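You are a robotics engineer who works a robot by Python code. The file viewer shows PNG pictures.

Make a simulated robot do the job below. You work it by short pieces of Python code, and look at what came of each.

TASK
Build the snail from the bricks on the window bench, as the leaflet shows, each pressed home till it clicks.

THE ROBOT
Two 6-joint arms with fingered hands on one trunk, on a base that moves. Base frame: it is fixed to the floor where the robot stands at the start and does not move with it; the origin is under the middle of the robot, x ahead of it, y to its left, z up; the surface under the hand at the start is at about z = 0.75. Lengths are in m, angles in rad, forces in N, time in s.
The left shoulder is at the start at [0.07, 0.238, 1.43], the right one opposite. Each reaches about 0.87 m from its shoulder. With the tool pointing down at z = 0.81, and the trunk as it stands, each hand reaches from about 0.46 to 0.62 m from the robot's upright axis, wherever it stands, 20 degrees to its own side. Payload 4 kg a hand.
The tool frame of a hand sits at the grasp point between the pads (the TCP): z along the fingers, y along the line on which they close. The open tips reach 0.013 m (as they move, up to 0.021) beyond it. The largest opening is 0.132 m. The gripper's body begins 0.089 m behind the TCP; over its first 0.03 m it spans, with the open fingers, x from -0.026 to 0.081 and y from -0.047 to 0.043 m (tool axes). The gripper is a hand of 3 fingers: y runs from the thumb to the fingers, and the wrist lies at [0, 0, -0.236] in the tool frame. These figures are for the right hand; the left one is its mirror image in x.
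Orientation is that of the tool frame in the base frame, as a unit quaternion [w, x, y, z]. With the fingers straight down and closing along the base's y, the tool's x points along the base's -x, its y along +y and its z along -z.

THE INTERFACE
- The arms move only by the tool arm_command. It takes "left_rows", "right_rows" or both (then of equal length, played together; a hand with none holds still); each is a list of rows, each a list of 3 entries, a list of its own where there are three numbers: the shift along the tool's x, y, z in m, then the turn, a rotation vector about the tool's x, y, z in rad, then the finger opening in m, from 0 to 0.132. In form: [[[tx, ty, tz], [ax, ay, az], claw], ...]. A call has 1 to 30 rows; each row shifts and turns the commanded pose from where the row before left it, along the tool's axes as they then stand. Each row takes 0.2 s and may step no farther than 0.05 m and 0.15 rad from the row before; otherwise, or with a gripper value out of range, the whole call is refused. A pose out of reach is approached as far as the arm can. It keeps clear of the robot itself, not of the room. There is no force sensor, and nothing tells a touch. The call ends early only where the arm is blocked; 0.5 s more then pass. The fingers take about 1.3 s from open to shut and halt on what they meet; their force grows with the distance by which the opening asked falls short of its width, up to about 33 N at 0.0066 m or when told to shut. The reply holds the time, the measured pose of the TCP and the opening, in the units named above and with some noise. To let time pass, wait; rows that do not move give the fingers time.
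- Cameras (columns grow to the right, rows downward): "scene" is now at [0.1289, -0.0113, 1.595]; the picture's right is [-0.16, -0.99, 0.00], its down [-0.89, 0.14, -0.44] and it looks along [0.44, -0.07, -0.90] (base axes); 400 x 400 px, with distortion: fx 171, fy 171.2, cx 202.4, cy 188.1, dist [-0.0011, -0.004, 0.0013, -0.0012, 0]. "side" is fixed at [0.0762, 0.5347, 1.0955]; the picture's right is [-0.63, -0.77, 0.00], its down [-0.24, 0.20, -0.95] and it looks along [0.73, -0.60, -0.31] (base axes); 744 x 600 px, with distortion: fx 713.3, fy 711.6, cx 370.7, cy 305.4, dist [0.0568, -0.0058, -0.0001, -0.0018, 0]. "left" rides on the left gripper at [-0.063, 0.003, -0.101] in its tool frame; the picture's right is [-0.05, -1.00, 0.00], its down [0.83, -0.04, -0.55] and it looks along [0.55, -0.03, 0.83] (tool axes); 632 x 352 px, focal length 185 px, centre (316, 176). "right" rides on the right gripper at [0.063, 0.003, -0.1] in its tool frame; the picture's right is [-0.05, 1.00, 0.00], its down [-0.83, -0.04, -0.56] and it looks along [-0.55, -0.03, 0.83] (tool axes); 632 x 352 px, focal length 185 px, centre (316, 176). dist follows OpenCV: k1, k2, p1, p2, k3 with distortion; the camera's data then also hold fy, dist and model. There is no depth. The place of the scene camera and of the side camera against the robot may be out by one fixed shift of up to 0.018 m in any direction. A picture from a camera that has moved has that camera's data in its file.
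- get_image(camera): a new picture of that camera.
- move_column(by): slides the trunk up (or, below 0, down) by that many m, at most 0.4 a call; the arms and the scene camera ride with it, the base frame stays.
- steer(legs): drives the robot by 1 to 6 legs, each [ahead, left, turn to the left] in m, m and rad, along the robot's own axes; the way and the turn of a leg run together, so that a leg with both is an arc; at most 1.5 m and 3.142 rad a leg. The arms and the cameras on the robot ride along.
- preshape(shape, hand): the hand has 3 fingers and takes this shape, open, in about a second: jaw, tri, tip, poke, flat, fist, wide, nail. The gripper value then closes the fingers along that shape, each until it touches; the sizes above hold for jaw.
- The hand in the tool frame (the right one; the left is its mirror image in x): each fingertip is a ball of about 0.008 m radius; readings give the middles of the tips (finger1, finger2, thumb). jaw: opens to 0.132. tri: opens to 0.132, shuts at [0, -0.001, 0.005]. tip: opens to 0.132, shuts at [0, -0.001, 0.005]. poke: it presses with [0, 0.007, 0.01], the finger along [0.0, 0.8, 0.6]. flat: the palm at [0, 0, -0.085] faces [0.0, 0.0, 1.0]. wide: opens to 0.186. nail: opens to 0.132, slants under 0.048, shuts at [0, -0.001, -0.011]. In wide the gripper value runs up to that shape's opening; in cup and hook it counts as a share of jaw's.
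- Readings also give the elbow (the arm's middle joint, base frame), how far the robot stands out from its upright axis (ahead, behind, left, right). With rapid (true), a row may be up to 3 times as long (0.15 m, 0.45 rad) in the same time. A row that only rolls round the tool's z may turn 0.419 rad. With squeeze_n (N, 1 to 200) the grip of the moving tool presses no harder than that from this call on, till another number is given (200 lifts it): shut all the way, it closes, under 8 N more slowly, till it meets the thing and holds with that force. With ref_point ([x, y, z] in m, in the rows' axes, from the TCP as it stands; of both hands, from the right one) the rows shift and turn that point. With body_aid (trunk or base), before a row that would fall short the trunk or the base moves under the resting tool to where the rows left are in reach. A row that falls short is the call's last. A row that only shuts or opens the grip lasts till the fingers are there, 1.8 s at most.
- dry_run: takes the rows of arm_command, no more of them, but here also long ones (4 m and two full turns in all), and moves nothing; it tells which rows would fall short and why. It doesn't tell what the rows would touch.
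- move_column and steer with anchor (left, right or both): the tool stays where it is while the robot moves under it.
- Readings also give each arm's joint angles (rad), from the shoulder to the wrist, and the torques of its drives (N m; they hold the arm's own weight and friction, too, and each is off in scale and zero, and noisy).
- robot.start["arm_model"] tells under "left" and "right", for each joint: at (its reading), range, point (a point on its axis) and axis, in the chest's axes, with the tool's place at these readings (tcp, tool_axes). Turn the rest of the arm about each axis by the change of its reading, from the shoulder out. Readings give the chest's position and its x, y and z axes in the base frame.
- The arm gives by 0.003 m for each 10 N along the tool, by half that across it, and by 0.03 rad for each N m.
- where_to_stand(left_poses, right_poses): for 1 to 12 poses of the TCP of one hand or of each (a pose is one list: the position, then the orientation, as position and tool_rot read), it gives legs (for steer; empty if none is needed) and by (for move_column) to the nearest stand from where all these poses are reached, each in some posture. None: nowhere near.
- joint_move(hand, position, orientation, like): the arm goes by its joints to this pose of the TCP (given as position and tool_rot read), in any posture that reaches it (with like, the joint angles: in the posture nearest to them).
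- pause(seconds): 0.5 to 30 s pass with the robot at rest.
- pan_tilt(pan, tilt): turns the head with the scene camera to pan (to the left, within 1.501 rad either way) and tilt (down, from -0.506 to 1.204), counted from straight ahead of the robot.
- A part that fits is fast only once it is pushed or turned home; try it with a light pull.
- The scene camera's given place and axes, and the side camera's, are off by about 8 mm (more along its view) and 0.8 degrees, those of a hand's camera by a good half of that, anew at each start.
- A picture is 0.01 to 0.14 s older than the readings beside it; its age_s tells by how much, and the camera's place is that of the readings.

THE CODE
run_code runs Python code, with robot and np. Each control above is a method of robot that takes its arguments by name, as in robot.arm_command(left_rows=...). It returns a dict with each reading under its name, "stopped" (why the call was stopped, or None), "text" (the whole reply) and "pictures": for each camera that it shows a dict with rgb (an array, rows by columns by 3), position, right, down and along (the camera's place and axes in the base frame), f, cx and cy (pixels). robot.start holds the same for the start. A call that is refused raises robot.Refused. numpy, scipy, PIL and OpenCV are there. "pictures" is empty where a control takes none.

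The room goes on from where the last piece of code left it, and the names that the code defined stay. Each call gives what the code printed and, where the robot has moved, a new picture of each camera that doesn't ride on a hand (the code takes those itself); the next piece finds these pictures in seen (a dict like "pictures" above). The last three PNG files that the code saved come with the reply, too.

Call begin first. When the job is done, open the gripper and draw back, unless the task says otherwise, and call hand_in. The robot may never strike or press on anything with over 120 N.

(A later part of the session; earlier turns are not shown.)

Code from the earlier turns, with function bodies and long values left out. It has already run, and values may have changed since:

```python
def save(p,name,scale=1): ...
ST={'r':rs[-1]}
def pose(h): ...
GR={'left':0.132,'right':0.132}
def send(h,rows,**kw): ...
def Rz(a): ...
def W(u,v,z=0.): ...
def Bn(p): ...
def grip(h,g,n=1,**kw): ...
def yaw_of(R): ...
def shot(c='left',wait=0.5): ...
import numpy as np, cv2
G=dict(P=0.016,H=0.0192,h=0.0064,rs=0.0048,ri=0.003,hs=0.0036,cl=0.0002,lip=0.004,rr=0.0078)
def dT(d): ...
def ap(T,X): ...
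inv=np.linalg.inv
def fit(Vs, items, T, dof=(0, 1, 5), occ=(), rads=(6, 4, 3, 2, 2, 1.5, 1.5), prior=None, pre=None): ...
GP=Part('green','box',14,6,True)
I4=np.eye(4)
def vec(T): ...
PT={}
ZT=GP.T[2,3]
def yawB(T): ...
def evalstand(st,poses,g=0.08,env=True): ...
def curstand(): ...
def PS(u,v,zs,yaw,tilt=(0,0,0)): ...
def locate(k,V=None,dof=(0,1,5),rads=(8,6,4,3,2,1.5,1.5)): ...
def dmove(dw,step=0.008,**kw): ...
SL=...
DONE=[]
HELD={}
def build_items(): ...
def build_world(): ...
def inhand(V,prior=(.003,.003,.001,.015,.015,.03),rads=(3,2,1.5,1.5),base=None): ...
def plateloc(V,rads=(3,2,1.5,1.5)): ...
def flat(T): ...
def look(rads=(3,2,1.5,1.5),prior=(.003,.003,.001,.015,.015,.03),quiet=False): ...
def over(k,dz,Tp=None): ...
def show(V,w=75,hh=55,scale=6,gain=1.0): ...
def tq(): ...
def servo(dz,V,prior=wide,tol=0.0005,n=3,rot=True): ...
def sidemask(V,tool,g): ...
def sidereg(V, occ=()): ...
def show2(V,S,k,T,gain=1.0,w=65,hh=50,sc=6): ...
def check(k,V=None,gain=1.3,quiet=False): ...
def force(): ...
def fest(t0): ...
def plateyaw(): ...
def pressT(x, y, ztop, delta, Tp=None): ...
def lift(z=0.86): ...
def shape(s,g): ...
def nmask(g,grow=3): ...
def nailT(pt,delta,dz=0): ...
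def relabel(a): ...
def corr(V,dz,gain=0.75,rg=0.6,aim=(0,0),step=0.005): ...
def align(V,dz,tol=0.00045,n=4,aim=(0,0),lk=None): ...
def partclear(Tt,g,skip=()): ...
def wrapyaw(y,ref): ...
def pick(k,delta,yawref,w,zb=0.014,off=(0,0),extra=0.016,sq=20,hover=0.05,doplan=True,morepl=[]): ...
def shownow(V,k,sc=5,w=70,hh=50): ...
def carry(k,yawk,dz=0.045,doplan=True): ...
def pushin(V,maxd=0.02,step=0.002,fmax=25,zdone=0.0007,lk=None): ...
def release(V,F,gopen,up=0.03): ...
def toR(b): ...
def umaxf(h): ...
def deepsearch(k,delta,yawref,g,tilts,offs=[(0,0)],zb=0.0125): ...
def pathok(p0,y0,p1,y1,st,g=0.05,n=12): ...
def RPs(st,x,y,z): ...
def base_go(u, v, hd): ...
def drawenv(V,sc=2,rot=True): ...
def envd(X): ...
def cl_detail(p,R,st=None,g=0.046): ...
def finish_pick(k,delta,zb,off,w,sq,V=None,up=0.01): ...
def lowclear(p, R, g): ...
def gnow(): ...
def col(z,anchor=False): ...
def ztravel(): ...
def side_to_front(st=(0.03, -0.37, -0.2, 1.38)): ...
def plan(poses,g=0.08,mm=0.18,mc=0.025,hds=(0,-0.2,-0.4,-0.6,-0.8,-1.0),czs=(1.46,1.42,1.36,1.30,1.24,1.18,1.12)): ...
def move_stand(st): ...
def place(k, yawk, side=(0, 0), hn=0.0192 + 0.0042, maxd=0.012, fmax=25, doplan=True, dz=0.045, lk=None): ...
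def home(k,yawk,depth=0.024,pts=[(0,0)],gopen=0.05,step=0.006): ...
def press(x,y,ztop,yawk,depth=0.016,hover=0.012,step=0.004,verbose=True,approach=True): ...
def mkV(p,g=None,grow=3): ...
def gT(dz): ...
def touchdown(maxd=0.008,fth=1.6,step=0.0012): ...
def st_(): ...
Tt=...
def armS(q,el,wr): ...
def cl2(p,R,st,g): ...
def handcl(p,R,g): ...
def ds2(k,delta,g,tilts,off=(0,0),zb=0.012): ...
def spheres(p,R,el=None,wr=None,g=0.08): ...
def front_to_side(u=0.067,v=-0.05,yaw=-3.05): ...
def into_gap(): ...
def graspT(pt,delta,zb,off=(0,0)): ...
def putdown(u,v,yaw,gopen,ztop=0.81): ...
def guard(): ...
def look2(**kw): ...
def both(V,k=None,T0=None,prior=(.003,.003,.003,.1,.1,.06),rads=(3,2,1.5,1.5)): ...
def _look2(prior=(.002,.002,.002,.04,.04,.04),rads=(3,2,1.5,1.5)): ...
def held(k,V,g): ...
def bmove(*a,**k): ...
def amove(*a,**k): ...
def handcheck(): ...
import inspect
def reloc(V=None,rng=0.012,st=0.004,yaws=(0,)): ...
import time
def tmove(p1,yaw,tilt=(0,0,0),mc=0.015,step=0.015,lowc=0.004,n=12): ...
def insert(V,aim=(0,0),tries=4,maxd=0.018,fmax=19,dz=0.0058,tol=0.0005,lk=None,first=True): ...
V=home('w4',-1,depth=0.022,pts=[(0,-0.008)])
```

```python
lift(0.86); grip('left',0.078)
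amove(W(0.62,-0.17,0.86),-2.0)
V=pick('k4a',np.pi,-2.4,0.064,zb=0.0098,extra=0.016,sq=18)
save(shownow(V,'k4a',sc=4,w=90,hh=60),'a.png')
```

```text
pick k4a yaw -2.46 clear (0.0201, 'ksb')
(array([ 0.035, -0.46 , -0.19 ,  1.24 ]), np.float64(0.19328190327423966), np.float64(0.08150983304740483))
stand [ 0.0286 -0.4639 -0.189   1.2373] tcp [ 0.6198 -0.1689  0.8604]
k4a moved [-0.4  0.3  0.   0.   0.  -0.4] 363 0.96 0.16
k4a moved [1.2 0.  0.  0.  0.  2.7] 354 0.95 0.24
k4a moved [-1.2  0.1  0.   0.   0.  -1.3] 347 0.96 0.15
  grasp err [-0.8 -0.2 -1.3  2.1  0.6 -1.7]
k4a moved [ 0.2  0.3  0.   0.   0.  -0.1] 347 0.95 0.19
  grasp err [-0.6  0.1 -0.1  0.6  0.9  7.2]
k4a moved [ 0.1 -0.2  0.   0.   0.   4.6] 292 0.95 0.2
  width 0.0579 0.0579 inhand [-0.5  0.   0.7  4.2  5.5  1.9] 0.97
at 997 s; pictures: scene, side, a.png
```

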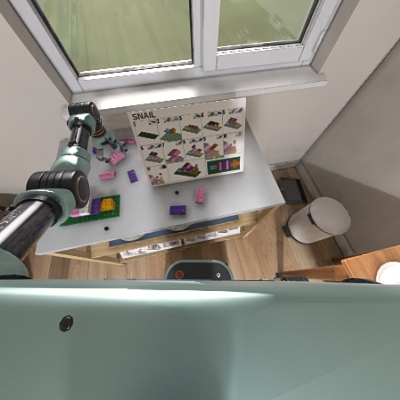

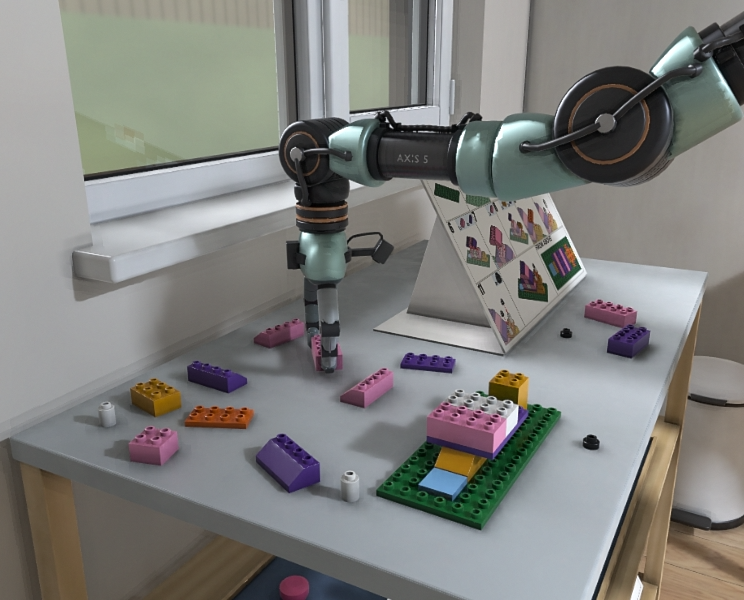

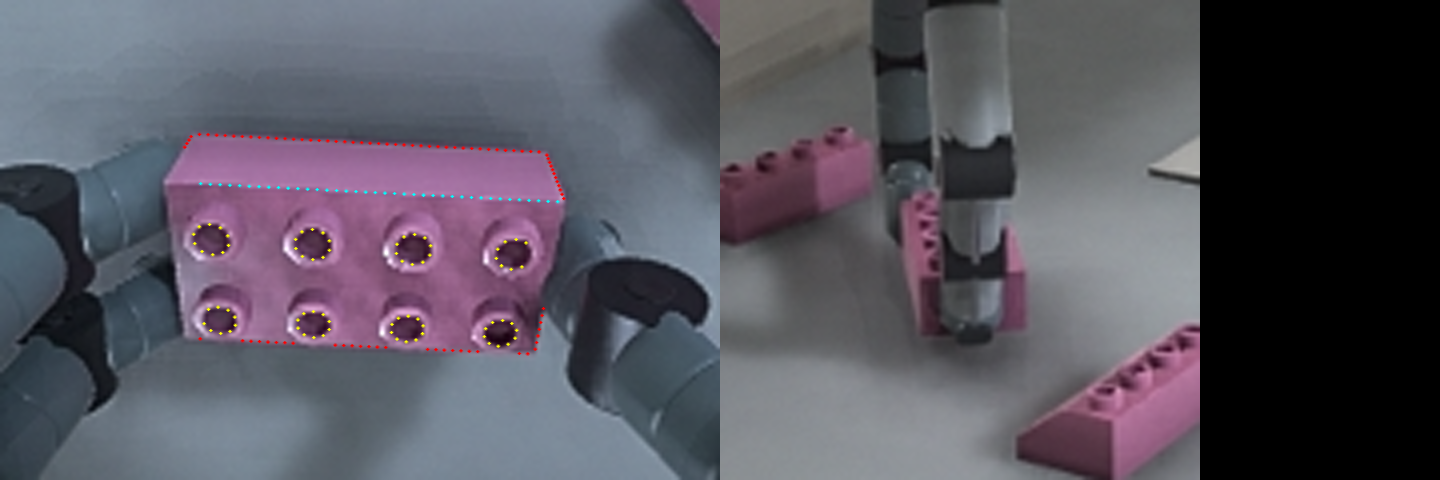

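```python
lift(0.82); handcheck()
amove(W(0.66,-0.18,0.82),-2.0); handcheck()
col(1.36,True); handcheck()
amove(W(0.60,-0.16,0.86),-1.6); handcheck(); print(curstand())
```

```text
inhand [-0.5  0.   0.6  7.4  6.4  5.4] 0.96 0.0579
  inhand [-0.4  0.1  0.5  8.2  7.2  4.8] 0.91 0.0579
  inhand [-0.3  0.1  0.4  6.8  7.6  3.8] 0.94 0.0575
  inhand [-0.3 -0.   0.6  3.6 -1.6  1.7] 0.93 0.0575
[ 0.0286 -0.4639 -0.189   1.3571]
at 1005 s; pictures: scene, side
```

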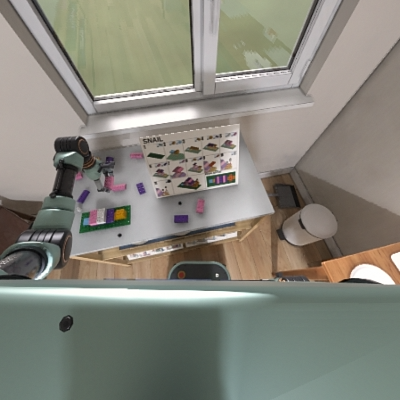

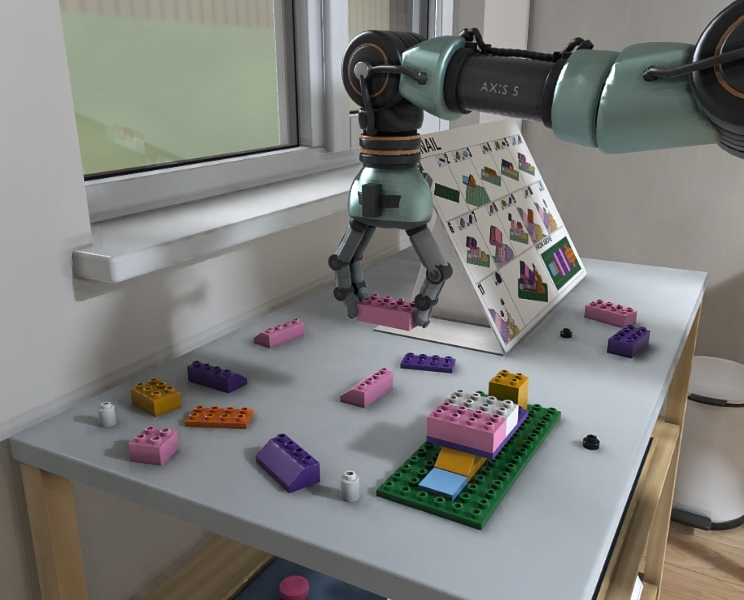

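```python
def place2(k,yawk,side=(0,0),maxd=0.018,fmax=19,dz=0.045,doplan=True,lk=None):
    lk=lk or look2
    side=np.array(side,float); V=carry(k,yawk,dz,doplan)
    s=Rz(-np.arctan2(SL[k][1,0],SL[k][0,0]))[:2,:2]@side
    if side.any():
        corr(V,0.03,gain=1,rg=1,aim=s*0.002); V=lk()
        V=align(V,0.0265,aim=s*0.0018,tol=0.001,n=2,lk=lk); V=align(V,0.011,aim=s*0.001,tol=0.001,n=1,lk=lk)
    else:
        corr(V,0.014,gain=1,rg=1); V=lk()
    return insert(V,aim=s*0.0,maxd=maxd,fmax=fmax,lk=lk)
V=place2('k4a',-1,side=(1,0))
save(shownow(V,'k4a',sc=4,w=100,hh=70),'a.png'); print(V.err*1000,V.F)
```

```text
carry yaw -1.562 clear (0.0055, 'w4')
(array([ 0.0286, -0.4639, -0.189 ,  1.3571]), np.float64(0.3636946797311962), np.float64(0.16895098271042225))
  k4a [-1.7 -1.1 44.7 -0.8  4.9  1.1] 0.87 0.89
  k4a [ 2.8  0.4 29.7  8.6  0.3 -0.7] 0.88 0.9
  k4a [ 2.8  0.4 26.9 -3.8 -6.2  0.3] 0.88 0.9
  k4a [ 2.1 -0.  26.1 -3.1  2.3  0.5] 0.87 0.9
  k4a [ 2.  -0.2  9.8  2.7 -4.9  1.7] 0.88 0.91
  k4a [-0.1 -0.1  6.   1.7 -6.4  0.1] 0.9 0.91
  k4a [-0.1  0.   3.9  1.7 -7.2  0.8] 0.91 0.91
    d 2 F 0.3
  k4a [ 0.  -0.   3.7  0.3 -6.6 -0.9] 0.89 0.91
    d 4 F 0.3
  k4a [ 0.   0.   3.4  2.5  3.  -1.6] 0.88 0.91
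    d 6 F 4.4
  k4a [ 0.   0.1  3.2  1.5  4.2 -1.4] 0.89 0.91
    d 8 F 5.3
  k4a [ 0.   0.   3.   1.   6.9 -1.1] 0.87 0.9
    d 11 F 12.5
  k4a [ 0.1  0.1  2.8  1.1 12.7 -0.6] 0.89 0.91
    d 14 F 16.1
  k4a [-0.2  0.   0.3  3.2 21.6 -2.9] 0.84 0.91
    d 17 F 17.1
[-0.2285  0.0334  0.264   3.1932 21.5612 -2.8762] 17.071636142741973
at 1022 s; pictures: scene, side, a.png
```

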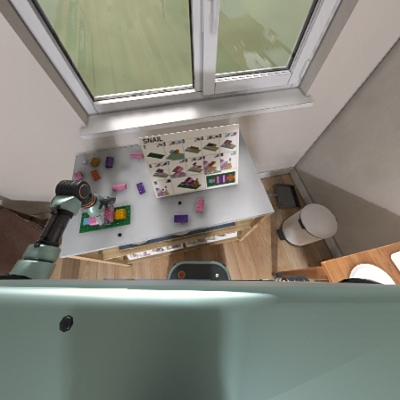

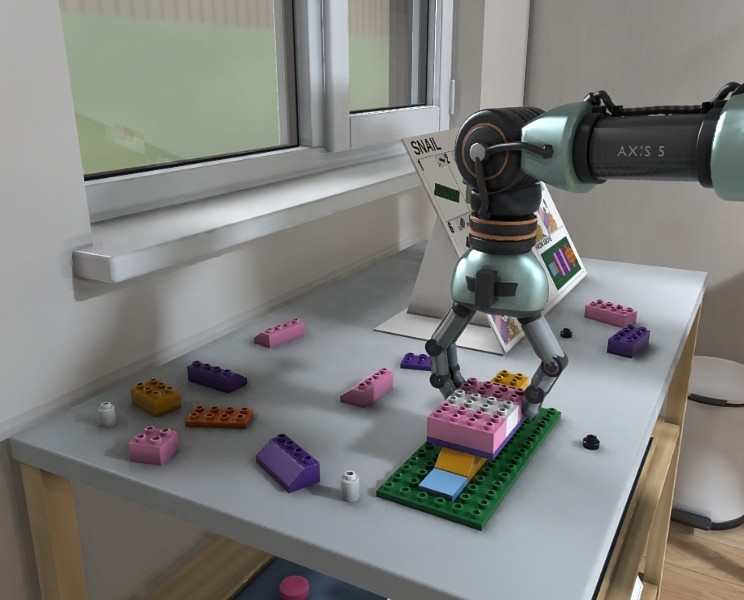

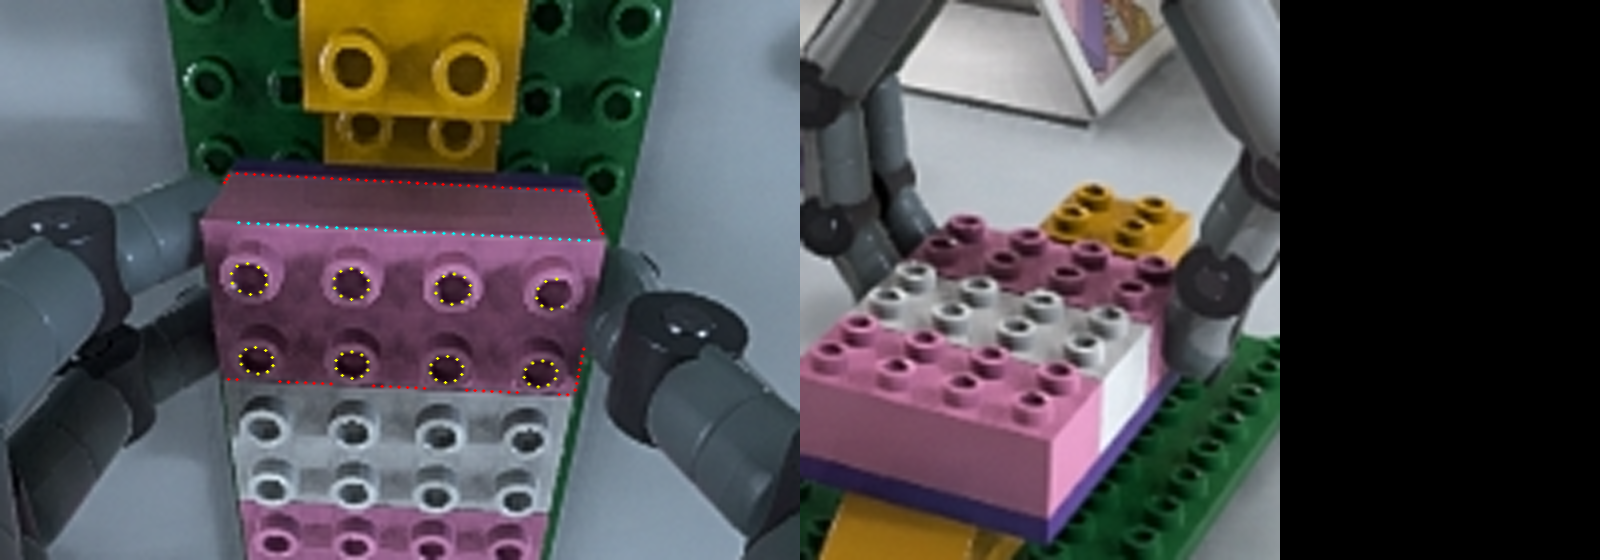

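```python
release(V,V.F,0.078)
V=home('k4a',-1,depth=0.022,pts=[(0,-0.008)]); print(V.err*1000); save(V.img,'a.png'); print(DONE, Bn(GP.T[:3,3]), yawB(GP.T))
lift(0.87)
for k in ['psa','psb','ksa','ksb','k4c']:
  for dl in (0,np.pi):
    pt=PT[k]; c=Bn(pt.T[:3,3]); yw=wrapyaw(yawB(pt.T)+dl,-1.8); Tg=graspT(pt,dl,0.009)
    try: pl=plan(PS(c[0],c[1],[0.765,0.86],yw),g=0.08)
    except Exception as e: pl=str(e)
    print(k,dl,round(yw,2),pl,partclear(Tg,0.08,[k]),handcl(Tg[:3,3],Tg[:3,:3],0.08))
```

```text
press  | d6 [-0.4 -0.2 -0.2] F8 | d12 [-0.4 -0.8 -1.4] F16 | d18 [-0.   1.8 -5.7] F28 | d22 [ 0.   2.2 -6. ] F34
k4a plate [-0.1  0.2 -0.1 -0.9] 0.92
  k4a [ 0.1 -0.  -0.  -2.  -1.5 -2.2] 0.89 0.91
[ 0.0592 -0.0189 -0.0065 -1.9845 -1.4867 -2.2478]
['ys', 'tile', 'y4a', 'y4b', 'p46', 'y2', 'k4b', 'w4', 'k4a'] [ 0.4752 -0.1078  0.7508] -1.5637302221687344
psa 0 -2.0 (array([ 0.0286, -0.4638, -0.19  ,  1.3   ]), np.float64(0.23063772919695857), np.float64(0.17621221230051737)) (0.0072, 'wra') [0.2783 0.3567 0.191  0.2294]
psa 3.141592653589793 1.15 (array([ 0.0286, -0.4638, -0.19  ,  1.3   ]), np.float64(0.23063772919695857), np.float64(0.1799270605621786)) (-0.0014, 'wra') [0.3127 0.3875 0.1944 0.2343]
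no full plan
psb 0 -4.75 (array([ 0.0109, -0.26  , -0.8   ,  1.18  ]), np.float64(0.08621069917403634), np.float64(-0.012986157852734175)) (0.0347, 'org') [0.2135 0.2718 0.0111 0.042 ]
no full plan
psb 3.141592653589793 -1.61 (array([ 0.0303, -0.38  , -0.4   ,  1.12  ]), np.float64(0.07968638410804109), np.float64(-0.013469301672137017)) (0.0411, 'y3') [0.2116 0.2349 0.0111 0.0415]
no full plan
ksa 0 -3.3 (array([ 0.0144, -0.46  , -0.6   ,  1.12  ]), np.float64(0.07320874008693819), np.float64(-0.009160514821237045)) (0.0651, 'psb') [ 0.108   0.1034 -0.0092  0.0385]
no full plan
ksa 3.141592653589793 -0.16 (array([ 0.0144, -0.46  , -0.6   ,  1.12  ]), np.float64(0.07320874008693819), np.float64(-0.024999999999999998)) (0.0637, 'psb') [ 0.108   0.1053 -0.0254  0.0024]
ksb 0 -3.14 (array([ 0.0286, -0.4638, -0.19  ,  1.3577]), np.float64(0.22867402178281757), np.float64(0.11297287770220997)) (0.0253, 'p24') [0.1188 0.1924 0.1794 0.2274]
ksb 3.141592653589793 -0.0 (array([ 0.0286, -0.4638, -0.19  ,  1.3577]), np.float64(0.22867402178281757), np.float64(0.11296478226448768)) (0.0234, 'p24') [0.1222 0.1924 0.1354 0.1904]
no full plan
k4c 0 1.24 None (0.0268, 'sp4') [0.029  0.0315 0.3421 0.3888]
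k4c 3.141592653589793 -1.9 (array([-0.1297, -0.58  , -0.4   ,  1.3577]), np.float64(0.18223248492284036), np.float64(0.02535192704197376)) (0.0385, 'sp4') [0.0253 0.0281 0.3383 0.3849]
at 1044 s; pictures: scene, side, a.png
```

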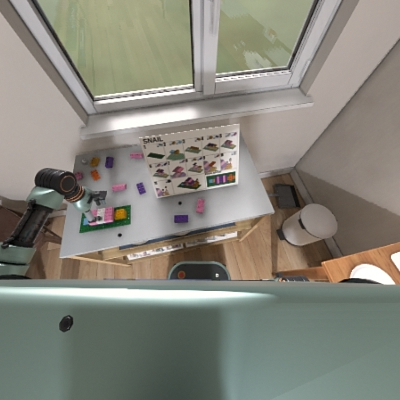

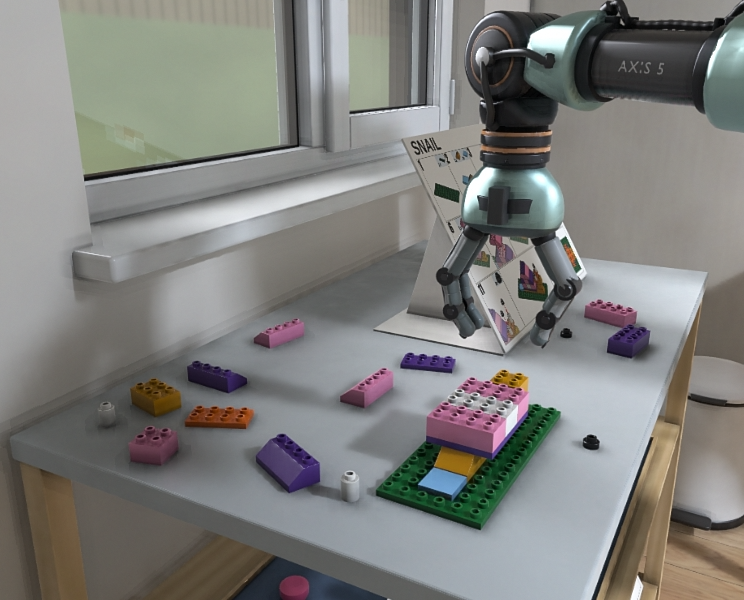

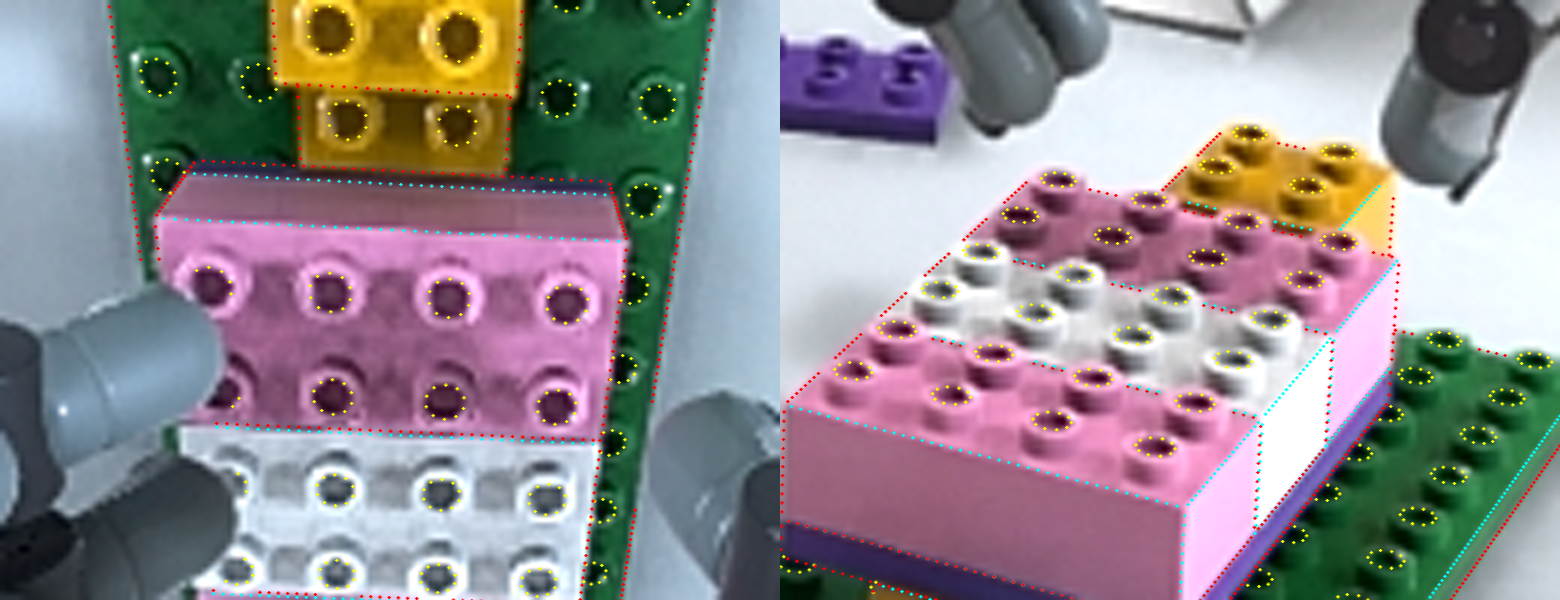

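```python
ZSAFE=0.865
V=pick('psa',0,-2.0,0.064,zb=0.009,off=(0.0025,0),extra=0.014,sq=8)
for i in range(2):
    send('left',[[[0,0,0],[0,0,0],0.0]]*8); V=mkV(shot(),HELD['g']); ih=inhand(V,(.003,.003,.002,.05,.05,.03)); print(ST['r']['left_grip_width'],ih[0].round(1),ih[1])
save(shownow(V,'psa',sc=4,w=90,hh=60),'a.png')
```

```text
pick psa yaw -2.0 clear (0.0055, 'wra')
(array([ 0.0286, -0.4639, -0.19  ,  1.3   ]), np.float64(0.23103904069817693), np.float64(0.17670259847400316))
stand [ 0.0286 -0.4639 -0.189   1.3034] tcp [ 0.4661 -0.1402  0.8746]
psa moved [-0.5  0.2  0.   0.   0.  -1.4] 318 0.96 0.2
psa moved [-0.6  0.4  0.   0.   0.  -0.7] 318 0.95 0.23
psa moved [-0.5  0.1  0.   0.   0.   1.1] 318 0.89 0.29
  grasp err [-0.  -0.6  0.6  1.1  1.4 -3.1]
psa moved [-0.1  0.4  0.   0.   0.   0.8] 258 0.96 0.28
  width 0.0593 0.0587 inhand [ 0.6  0.1  1.3  2.2  8.  -1. ] 0.98
0.0587 [ 0.8  0.2  1.6  4.5  7.8 -2. ] 0.97
0.0587 [ 0.8  0.2  1.5  3.9  7.4 -1.8] 0.97
at 1063 s; pictures: scene, side, a.png
```

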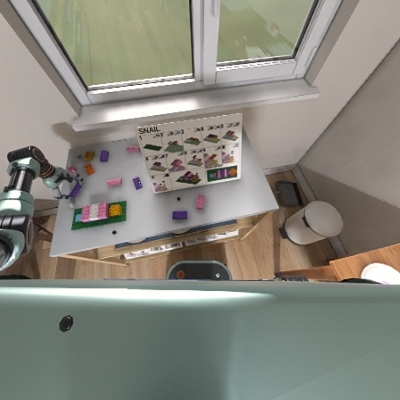

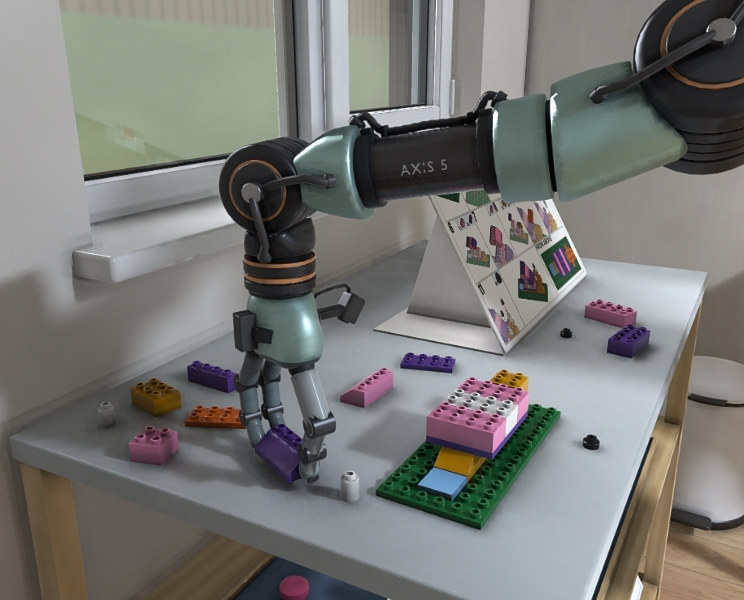

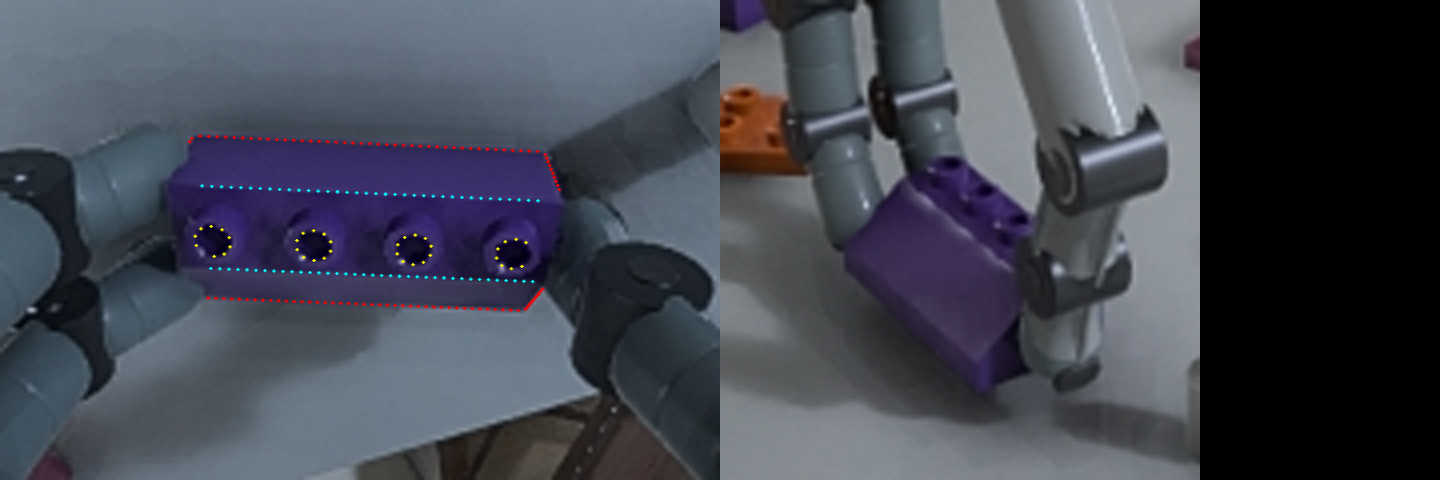

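```python
lift(0.875); handcheck()
V=place2('psa',-1,fmax=11,maxd=0.012,dz=0.04)
save(shownow(V,'psa',sc=4,w=100,hh=70),'a.png'); print(V.err*1000,V.F)
```

```text
inhand [  3.5   1.6   0.6 -48.  -87.6 -17.6] 0.45 0.0552
Traceback (most recent call last):
  File "code124", line 1, in <module>
    lift(0.875); handcheck()
                 ~~~~~~~~~^^
  File "code97", line 37, in handcheck
    if ih[1]<0.6: raise RuntimeError('part lost')
                  ^^^^^^^^^^^^^^^^^^^^^^^^^^^^^^^
RuntimeError: part lost
at 1064 s; pictures: scene, side
```

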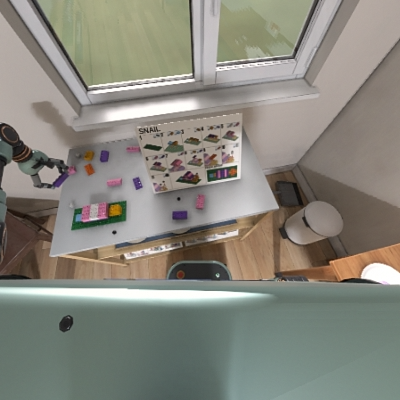

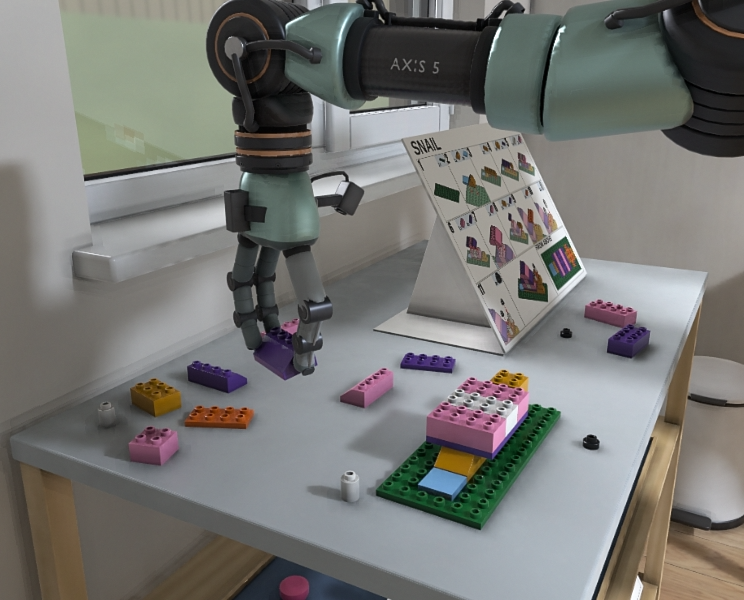

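```python
V=mkV(shot(),HELD['g']); pt=PT['psa']
best=[]
T0=V.tool@HELD['T0']
for dx in (-0.003,0,0.003,0.006):
  for dz in (-0.004,0):
    for ry in (-0.2,0,0.2):
      for rz in (-0.1,0,0.1):
        T,info=fit([V],[(pt,I4)],T0@dT([dx,0,dz,0,ry,rz]),dof=range(6),rads=(4,3,2,1.5),prior=[.005,.005,.005,.2,.2,.2]); best.append((info['inl'],T))
best.sort(key=lambda x:-x[0]); print([(b[0],(vec(inv(T0)@b[1])*1000).round(0)) for b in best[:3]])
pt.T=best[0][1]; save(shownow(V,'psa',sc=4,w=90,hh=60),'a.png'); print(ST['r']['left_grip_width'])
```

```text
[(0.86, array([   4.,    1.,   -3.,  -66., -203.,  -62.])), (0.86, array([   4.,    1.,   -3.,  -67., -203.,  -61.])), (0.86, array([   4.,    1.,   -3.,  -66., -203.,  -62.]))]
0.0552
at 1065 s; pictures: scene, side, a.png
```

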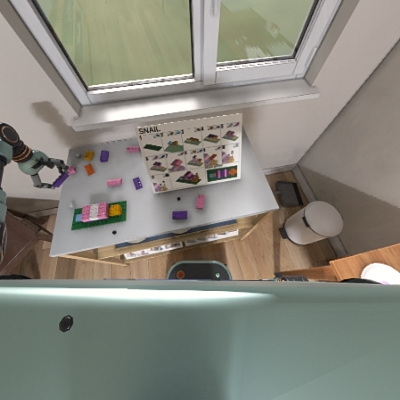

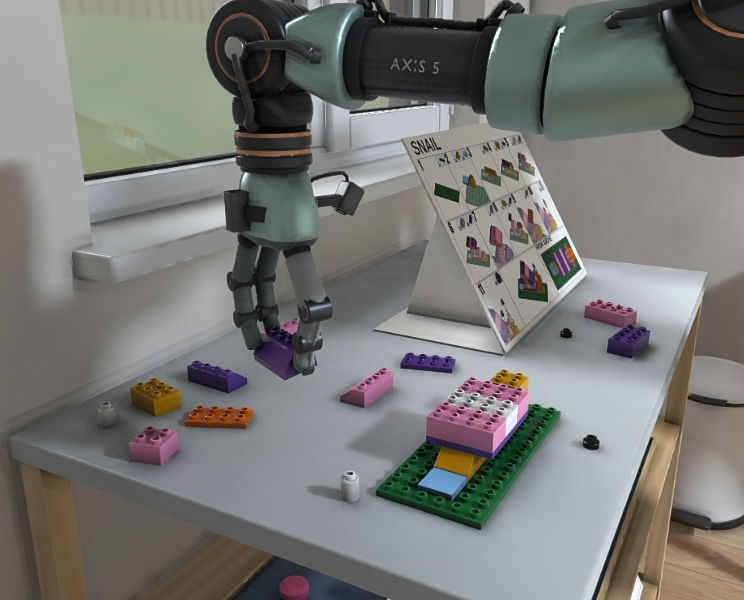

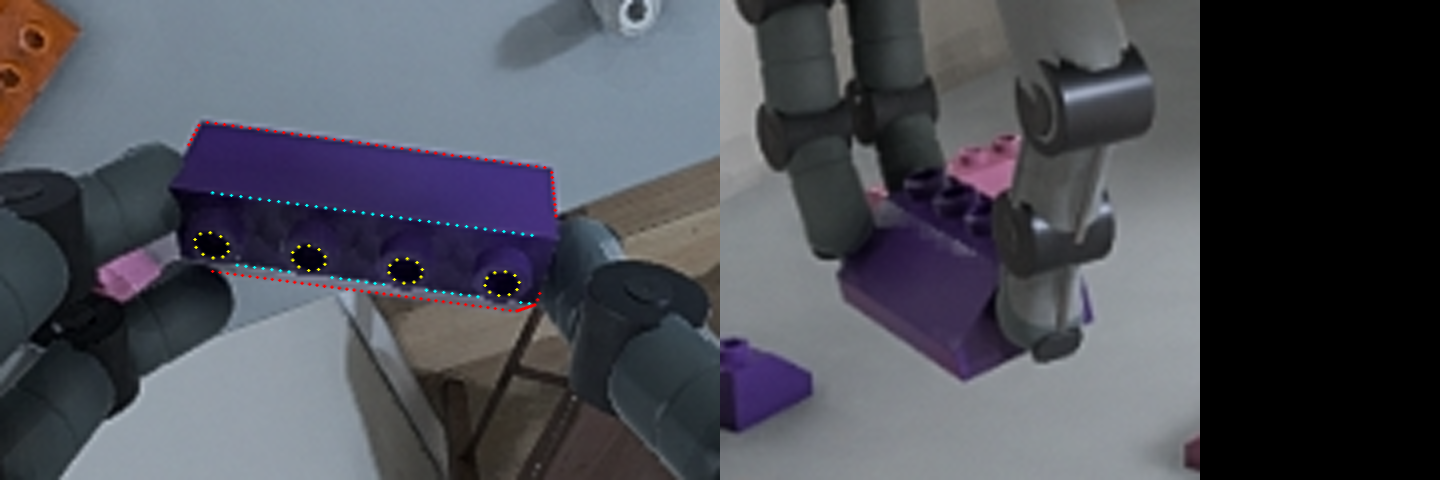

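```python
C=np.array([[x,y,0] for x in(-.016,.016) for y in(-.032,.032)]); zl=ap(pt.T,C)[:,2].min(); print(zl-ZT)
dmove([0,0,-(zl-ZT-0.002)],0.025)
print(ST['r']['left_grip_width'])
V=mkV(shot(),HELD['g']); save(V.rgb if hasattr(V,'rgb') else shot()['rgb'],'b.png',2)
dmove([0,0,-0.003],0.003); grip('left',0.078); HELD.clear(); dmove([0,0,0.02],0.01)
c=pose('left')[0]; pt.T=flat(pt.T); pt.T[2,3]=PT['ksb'].T[2,3]
V=locate('psa'); V=locate('psa',V); save(shownow(V,'psa',sc=4,w=90,hh=60),'a.png')
```

```text
0.10155728825317223
0.0552
psa moved [ -1.1  -0.    0.    0.    0.  -34.7] 318 0.96 0.17
psa moved [-0.  0.  0.  0.  0. -0.] 318 0.96 0.17
at 1070 s; pictures: scene, side, b.png, a.png
```

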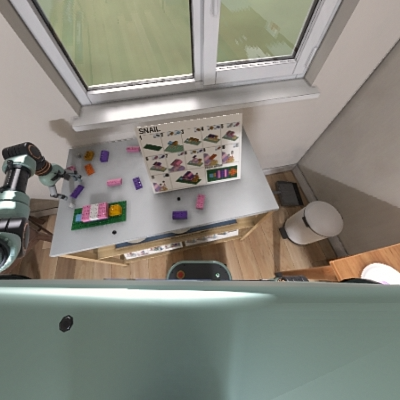

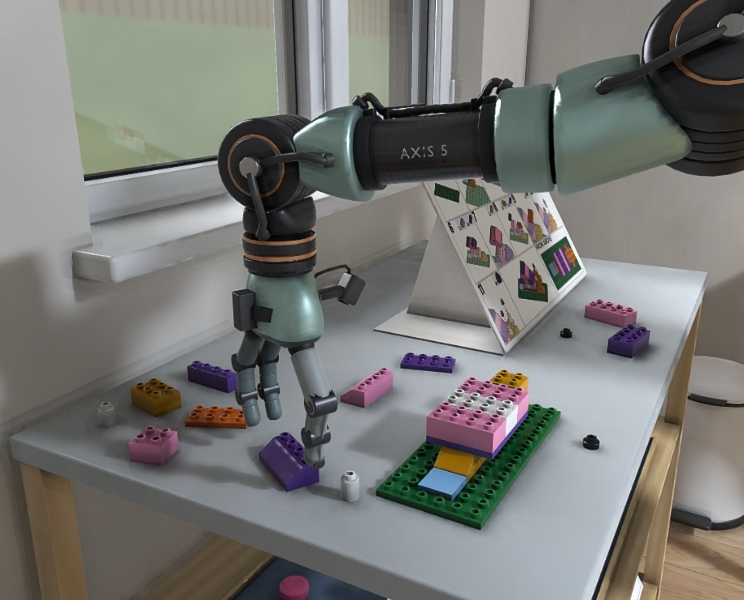

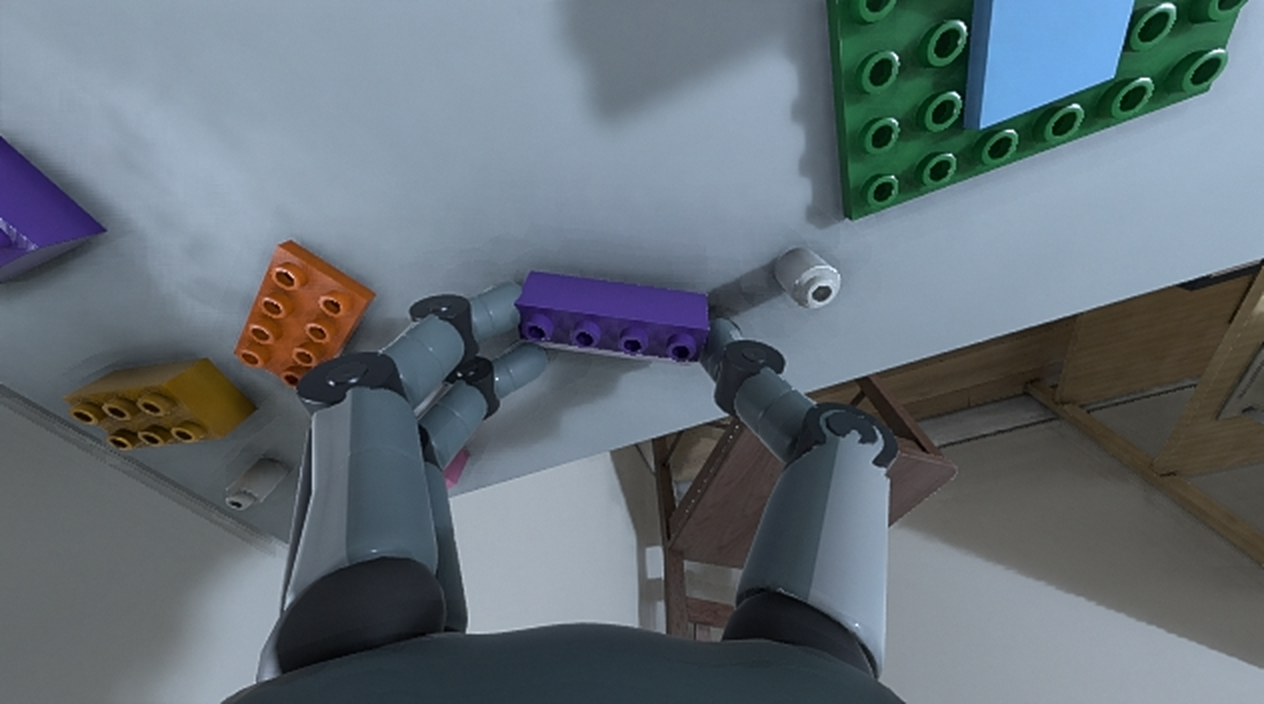

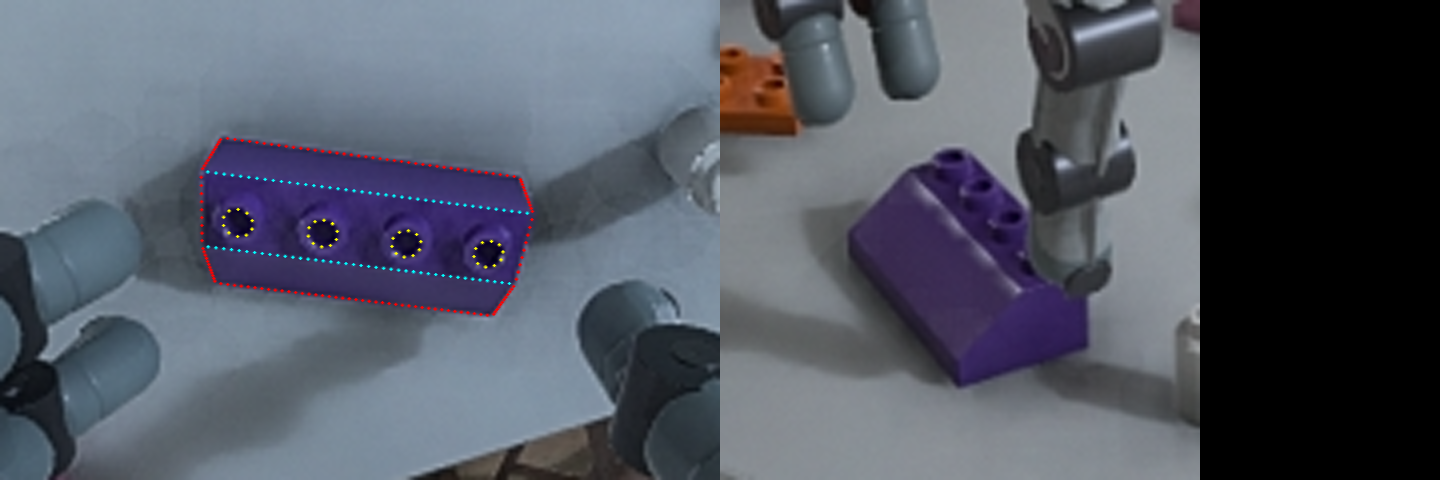

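```python
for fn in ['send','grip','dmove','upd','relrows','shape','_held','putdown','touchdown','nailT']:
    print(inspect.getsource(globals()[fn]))
print(GR,G); print(ST['r']['text']); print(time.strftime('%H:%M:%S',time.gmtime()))
pt=PT['psa']; print({k:v for k,v in pt.__dict__.items() if np.size(v)<10})
```

```text
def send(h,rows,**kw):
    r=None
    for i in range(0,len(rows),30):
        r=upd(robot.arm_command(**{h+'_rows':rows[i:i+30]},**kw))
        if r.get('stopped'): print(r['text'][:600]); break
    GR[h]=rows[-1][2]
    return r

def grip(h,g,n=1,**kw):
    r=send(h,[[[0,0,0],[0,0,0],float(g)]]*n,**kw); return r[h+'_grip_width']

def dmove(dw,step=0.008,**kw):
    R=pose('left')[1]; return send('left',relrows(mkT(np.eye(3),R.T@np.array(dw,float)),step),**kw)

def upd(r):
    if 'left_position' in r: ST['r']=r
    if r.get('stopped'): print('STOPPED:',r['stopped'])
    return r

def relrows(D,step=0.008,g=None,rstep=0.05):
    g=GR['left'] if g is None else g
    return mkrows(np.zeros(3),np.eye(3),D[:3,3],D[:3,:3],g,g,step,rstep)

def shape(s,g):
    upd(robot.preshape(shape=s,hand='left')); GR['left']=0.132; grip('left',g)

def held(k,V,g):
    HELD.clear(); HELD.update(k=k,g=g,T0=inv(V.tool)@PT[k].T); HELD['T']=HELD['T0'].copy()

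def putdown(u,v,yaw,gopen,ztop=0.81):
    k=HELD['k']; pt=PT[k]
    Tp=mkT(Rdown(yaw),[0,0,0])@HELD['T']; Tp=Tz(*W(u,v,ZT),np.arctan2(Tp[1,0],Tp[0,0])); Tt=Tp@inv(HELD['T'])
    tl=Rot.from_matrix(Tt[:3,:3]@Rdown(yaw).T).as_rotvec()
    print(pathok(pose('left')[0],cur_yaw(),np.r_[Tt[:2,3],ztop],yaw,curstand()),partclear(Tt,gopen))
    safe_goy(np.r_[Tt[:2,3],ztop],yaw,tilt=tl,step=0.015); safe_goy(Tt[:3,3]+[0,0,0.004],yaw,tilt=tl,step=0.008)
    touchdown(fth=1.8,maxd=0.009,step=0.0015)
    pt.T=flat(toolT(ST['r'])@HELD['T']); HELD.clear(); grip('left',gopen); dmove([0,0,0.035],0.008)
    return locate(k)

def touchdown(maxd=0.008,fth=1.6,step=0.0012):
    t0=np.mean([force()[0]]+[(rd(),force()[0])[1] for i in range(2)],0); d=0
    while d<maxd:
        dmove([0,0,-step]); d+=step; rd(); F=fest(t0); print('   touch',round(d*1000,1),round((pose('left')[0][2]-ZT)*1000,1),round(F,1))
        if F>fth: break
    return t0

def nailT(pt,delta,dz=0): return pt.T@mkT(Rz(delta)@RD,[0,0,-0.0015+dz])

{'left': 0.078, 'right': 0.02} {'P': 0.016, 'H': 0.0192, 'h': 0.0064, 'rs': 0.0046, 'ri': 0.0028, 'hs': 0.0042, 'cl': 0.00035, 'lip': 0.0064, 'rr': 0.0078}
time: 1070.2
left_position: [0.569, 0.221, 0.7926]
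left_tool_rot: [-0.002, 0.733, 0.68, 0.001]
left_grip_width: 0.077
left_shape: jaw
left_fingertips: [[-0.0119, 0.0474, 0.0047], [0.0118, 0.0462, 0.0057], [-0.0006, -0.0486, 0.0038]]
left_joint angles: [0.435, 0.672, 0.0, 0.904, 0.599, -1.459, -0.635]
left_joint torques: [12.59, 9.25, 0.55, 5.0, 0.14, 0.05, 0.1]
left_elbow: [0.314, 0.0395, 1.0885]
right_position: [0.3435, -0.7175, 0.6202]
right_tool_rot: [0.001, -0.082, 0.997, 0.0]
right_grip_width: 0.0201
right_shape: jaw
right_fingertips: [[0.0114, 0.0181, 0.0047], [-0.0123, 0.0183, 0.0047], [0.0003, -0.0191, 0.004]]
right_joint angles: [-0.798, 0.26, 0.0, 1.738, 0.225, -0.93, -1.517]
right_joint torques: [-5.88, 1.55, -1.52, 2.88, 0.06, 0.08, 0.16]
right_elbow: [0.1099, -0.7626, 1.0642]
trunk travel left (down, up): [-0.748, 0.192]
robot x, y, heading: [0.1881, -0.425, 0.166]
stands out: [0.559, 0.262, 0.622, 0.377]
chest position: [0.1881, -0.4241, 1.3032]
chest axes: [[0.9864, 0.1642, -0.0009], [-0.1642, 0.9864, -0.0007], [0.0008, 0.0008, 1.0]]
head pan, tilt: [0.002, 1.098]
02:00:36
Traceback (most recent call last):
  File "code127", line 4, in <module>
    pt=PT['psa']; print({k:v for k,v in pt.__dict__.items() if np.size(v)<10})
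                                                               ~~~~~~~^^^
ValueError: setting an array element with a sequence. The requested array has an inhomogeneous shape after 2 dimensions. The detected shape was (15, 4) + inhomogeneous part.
at 1070 s; pictures: none, as the robot has not moved
```

```python
def ihs(tag=''):
    V=mkV(shot(),HELD['g']); ih=inhand(V,(.003,.003,.002,.06,.06,.05),rads=(4,3,2,1.5),base=HELD['T'])
    r=ST['r']; ft=np.array(r['left_fingertips'])
    print(tag,round(r['time'],1),ih[0].round(1),ih[1],r['left_grip_width'],(ft[:,1:]*1000).round(1).tolist()); return V,ih
grip('left',0.078)
V=finish_pick('psa',0,0.0085,(0.003,0),0.064,8,up=0.004)
print('fingers in part',(ap(inv(HELD['T']),np.array(ST['r']['left_fingertips']))*1000).round(1))
ihs('start')
for i in range(4):
    dmove([0,0,0.02],0.02); V,ih=ihs('up')
    dmove([0,0,-0.02],0.02); V,ih=ihs('dn')
    if ih[1]<0.7 or abs(ih[0][4])>80: break
save(shownow(V,'psa',sc=4,w=90,hh=60),'a.png')
```

```text
psa moved [-0.   0.1  0.   0.   0.   0.2] 318 0.96 0.18
psa moved [-0.4 -0.4  0.   0.   0.   0.3] 318 0.92 0.29
psa moved [-0.7 -0.1  0.   0.   0.   0.2] 318 0.89 0.3
  grasp err [0.2 0.4 0.1 7.8 0.2 0.8]
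psa moved [ 0.2 -1.2  0.   0.   0.   9.8] 258 0.92 0.3
  width 0.0629 0.0592 inhand [ 0.7 -0.2  1.4 -1.  10.6  0.1] 0.95
fingers in part [[ 14.7  37.9   7.8]
 [ -9.9  37.3   7.6]
 [  2.1 -38.3   7.4]]
start 1078.2 [ 0.9 -0.2  1.8  2.5 10.8 -1.9] 0.95 0.0592 [[36.6, 4.7], [35.8, 4.7], [-39.7, 4.3]]
up 1079.5 [ 0.9 -0.2  1.7  0.9  9.2  0.2] 0.96 0.0592 [[36.6, 4.7], [35.8, 4.7], [-39.7, 4.3]]
dn 1080.7 [ 0.9 -0.2  1.8  3.4 10.8 -2.2] 0.95 0.0592 [[36.6, 4.7], [35.8, 4.7], [-39.7, 4.3]]
up 1082.0 [ 0.8 -0.2  1.6  0.9  9.1 -0.2] 0.96 0.0592 [[36.0, 5.2], [35.8, 4.7], [-39.7, 4.3]]
dn 1083.2 [ 0.9 -0.2  1.8  2.7 10.9 -1.8] 0.96 0.0592 [[36.0, 5.2], [35.8, 4.7], [-39.7, 4.3]]
up 1084.4 [ 0.8 -0.2  1.7  1.4  9.7 -0. ] 0.95 0.0592 [[36.0, 5.2], [35.8, 4.7], [-39.7, 4.3]]
dn 1085.4 [ 0.8 -0.1  1.7  3.9 11.3 -2.7] 0.96 0.0592 [[36.0, 5.2], [35.8, 4.7], [-39.7, 4.3]]
up 1086.7 [ 0.8 -0.2  1.6  0.6  9.5 -0.1] 0.96 0.0592 [[36.0, 5.2], [35.8, 4.7], [-39.7, 4.3]]
dn 1087.7 [ 0.8 -0.1  1.7  4.3 11.1 -2.6] 0.96 0.0592 [[36.0, 5.2], [35.8, 4.7], [-39.7, 4.3]]
at 1088 s; pictures: scene, side, a.png
```

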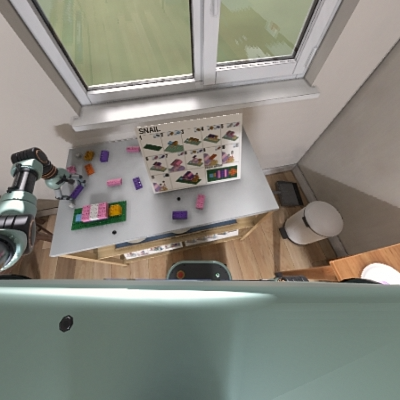

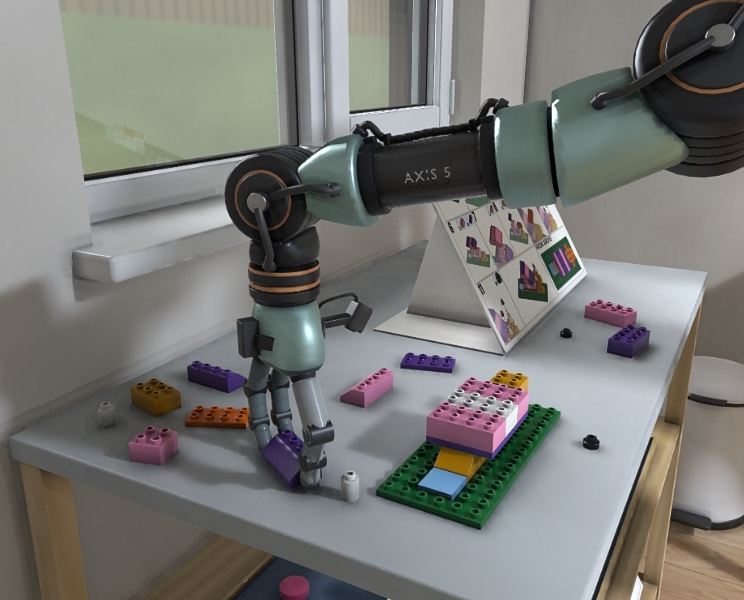

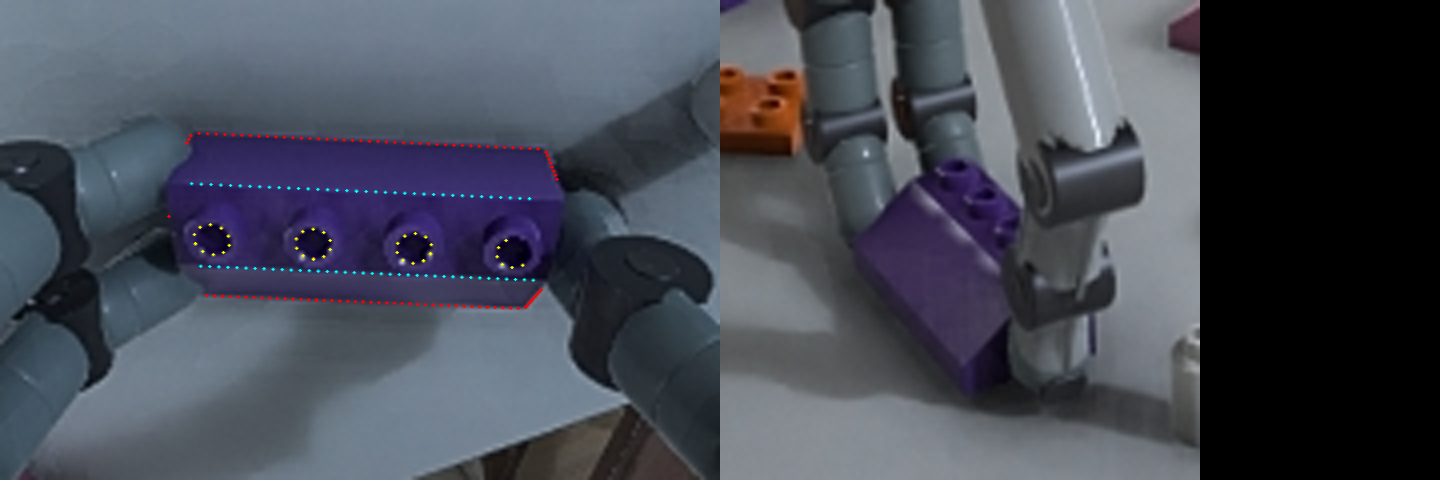

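```python
def okih(ih): return ih[1]>0.7 and np.abs(ih[0][:3]).max()<3.2 and np.abs(ih[0][3:]).max()<70
def slowlift(z,st=0.025,step=0.01):
    while pose('left')[0][2]<z-0.002:
        dmove([0,0,min(st,z-pose('left')[0][2])],step); V,ih=ihs('lift')
        if not okih(ih): raise RuntimeError('slipping')
slowlift(0.84)
Tt=over('psa',0.02); print(Bn(Tt[:3,3]),yaw_of(Tt[:3,:3]))
c=Bn(Tt[:3,3]); print(evalstand(curstand(),PS(c[0],c[1],[0.80,0.85],-1.56),0.064)[:2], curstand())
```

```text
lift 1089.4 [ 1.  -0.2  2.6 -1.5  4.8 20.3] 0.25 0.0293 [[22.9, 5.1], [23.2, 4.6], [-25.0, 3.9]]
Traceback (most recent call last):
  File "code129", line 6, in <module>
    slowlift(0.84)
    ~~~~~~~~^^^^^^
  File "code129", line 5, in slowlift
    if not okih(ih): raise RuntimeError('slipping')
                     ^^^^^^^^^^^^^^^^^^^^^^^^^^^^^^
RuntimeError: slipping
at 1090 s; pictures: scene, side
```

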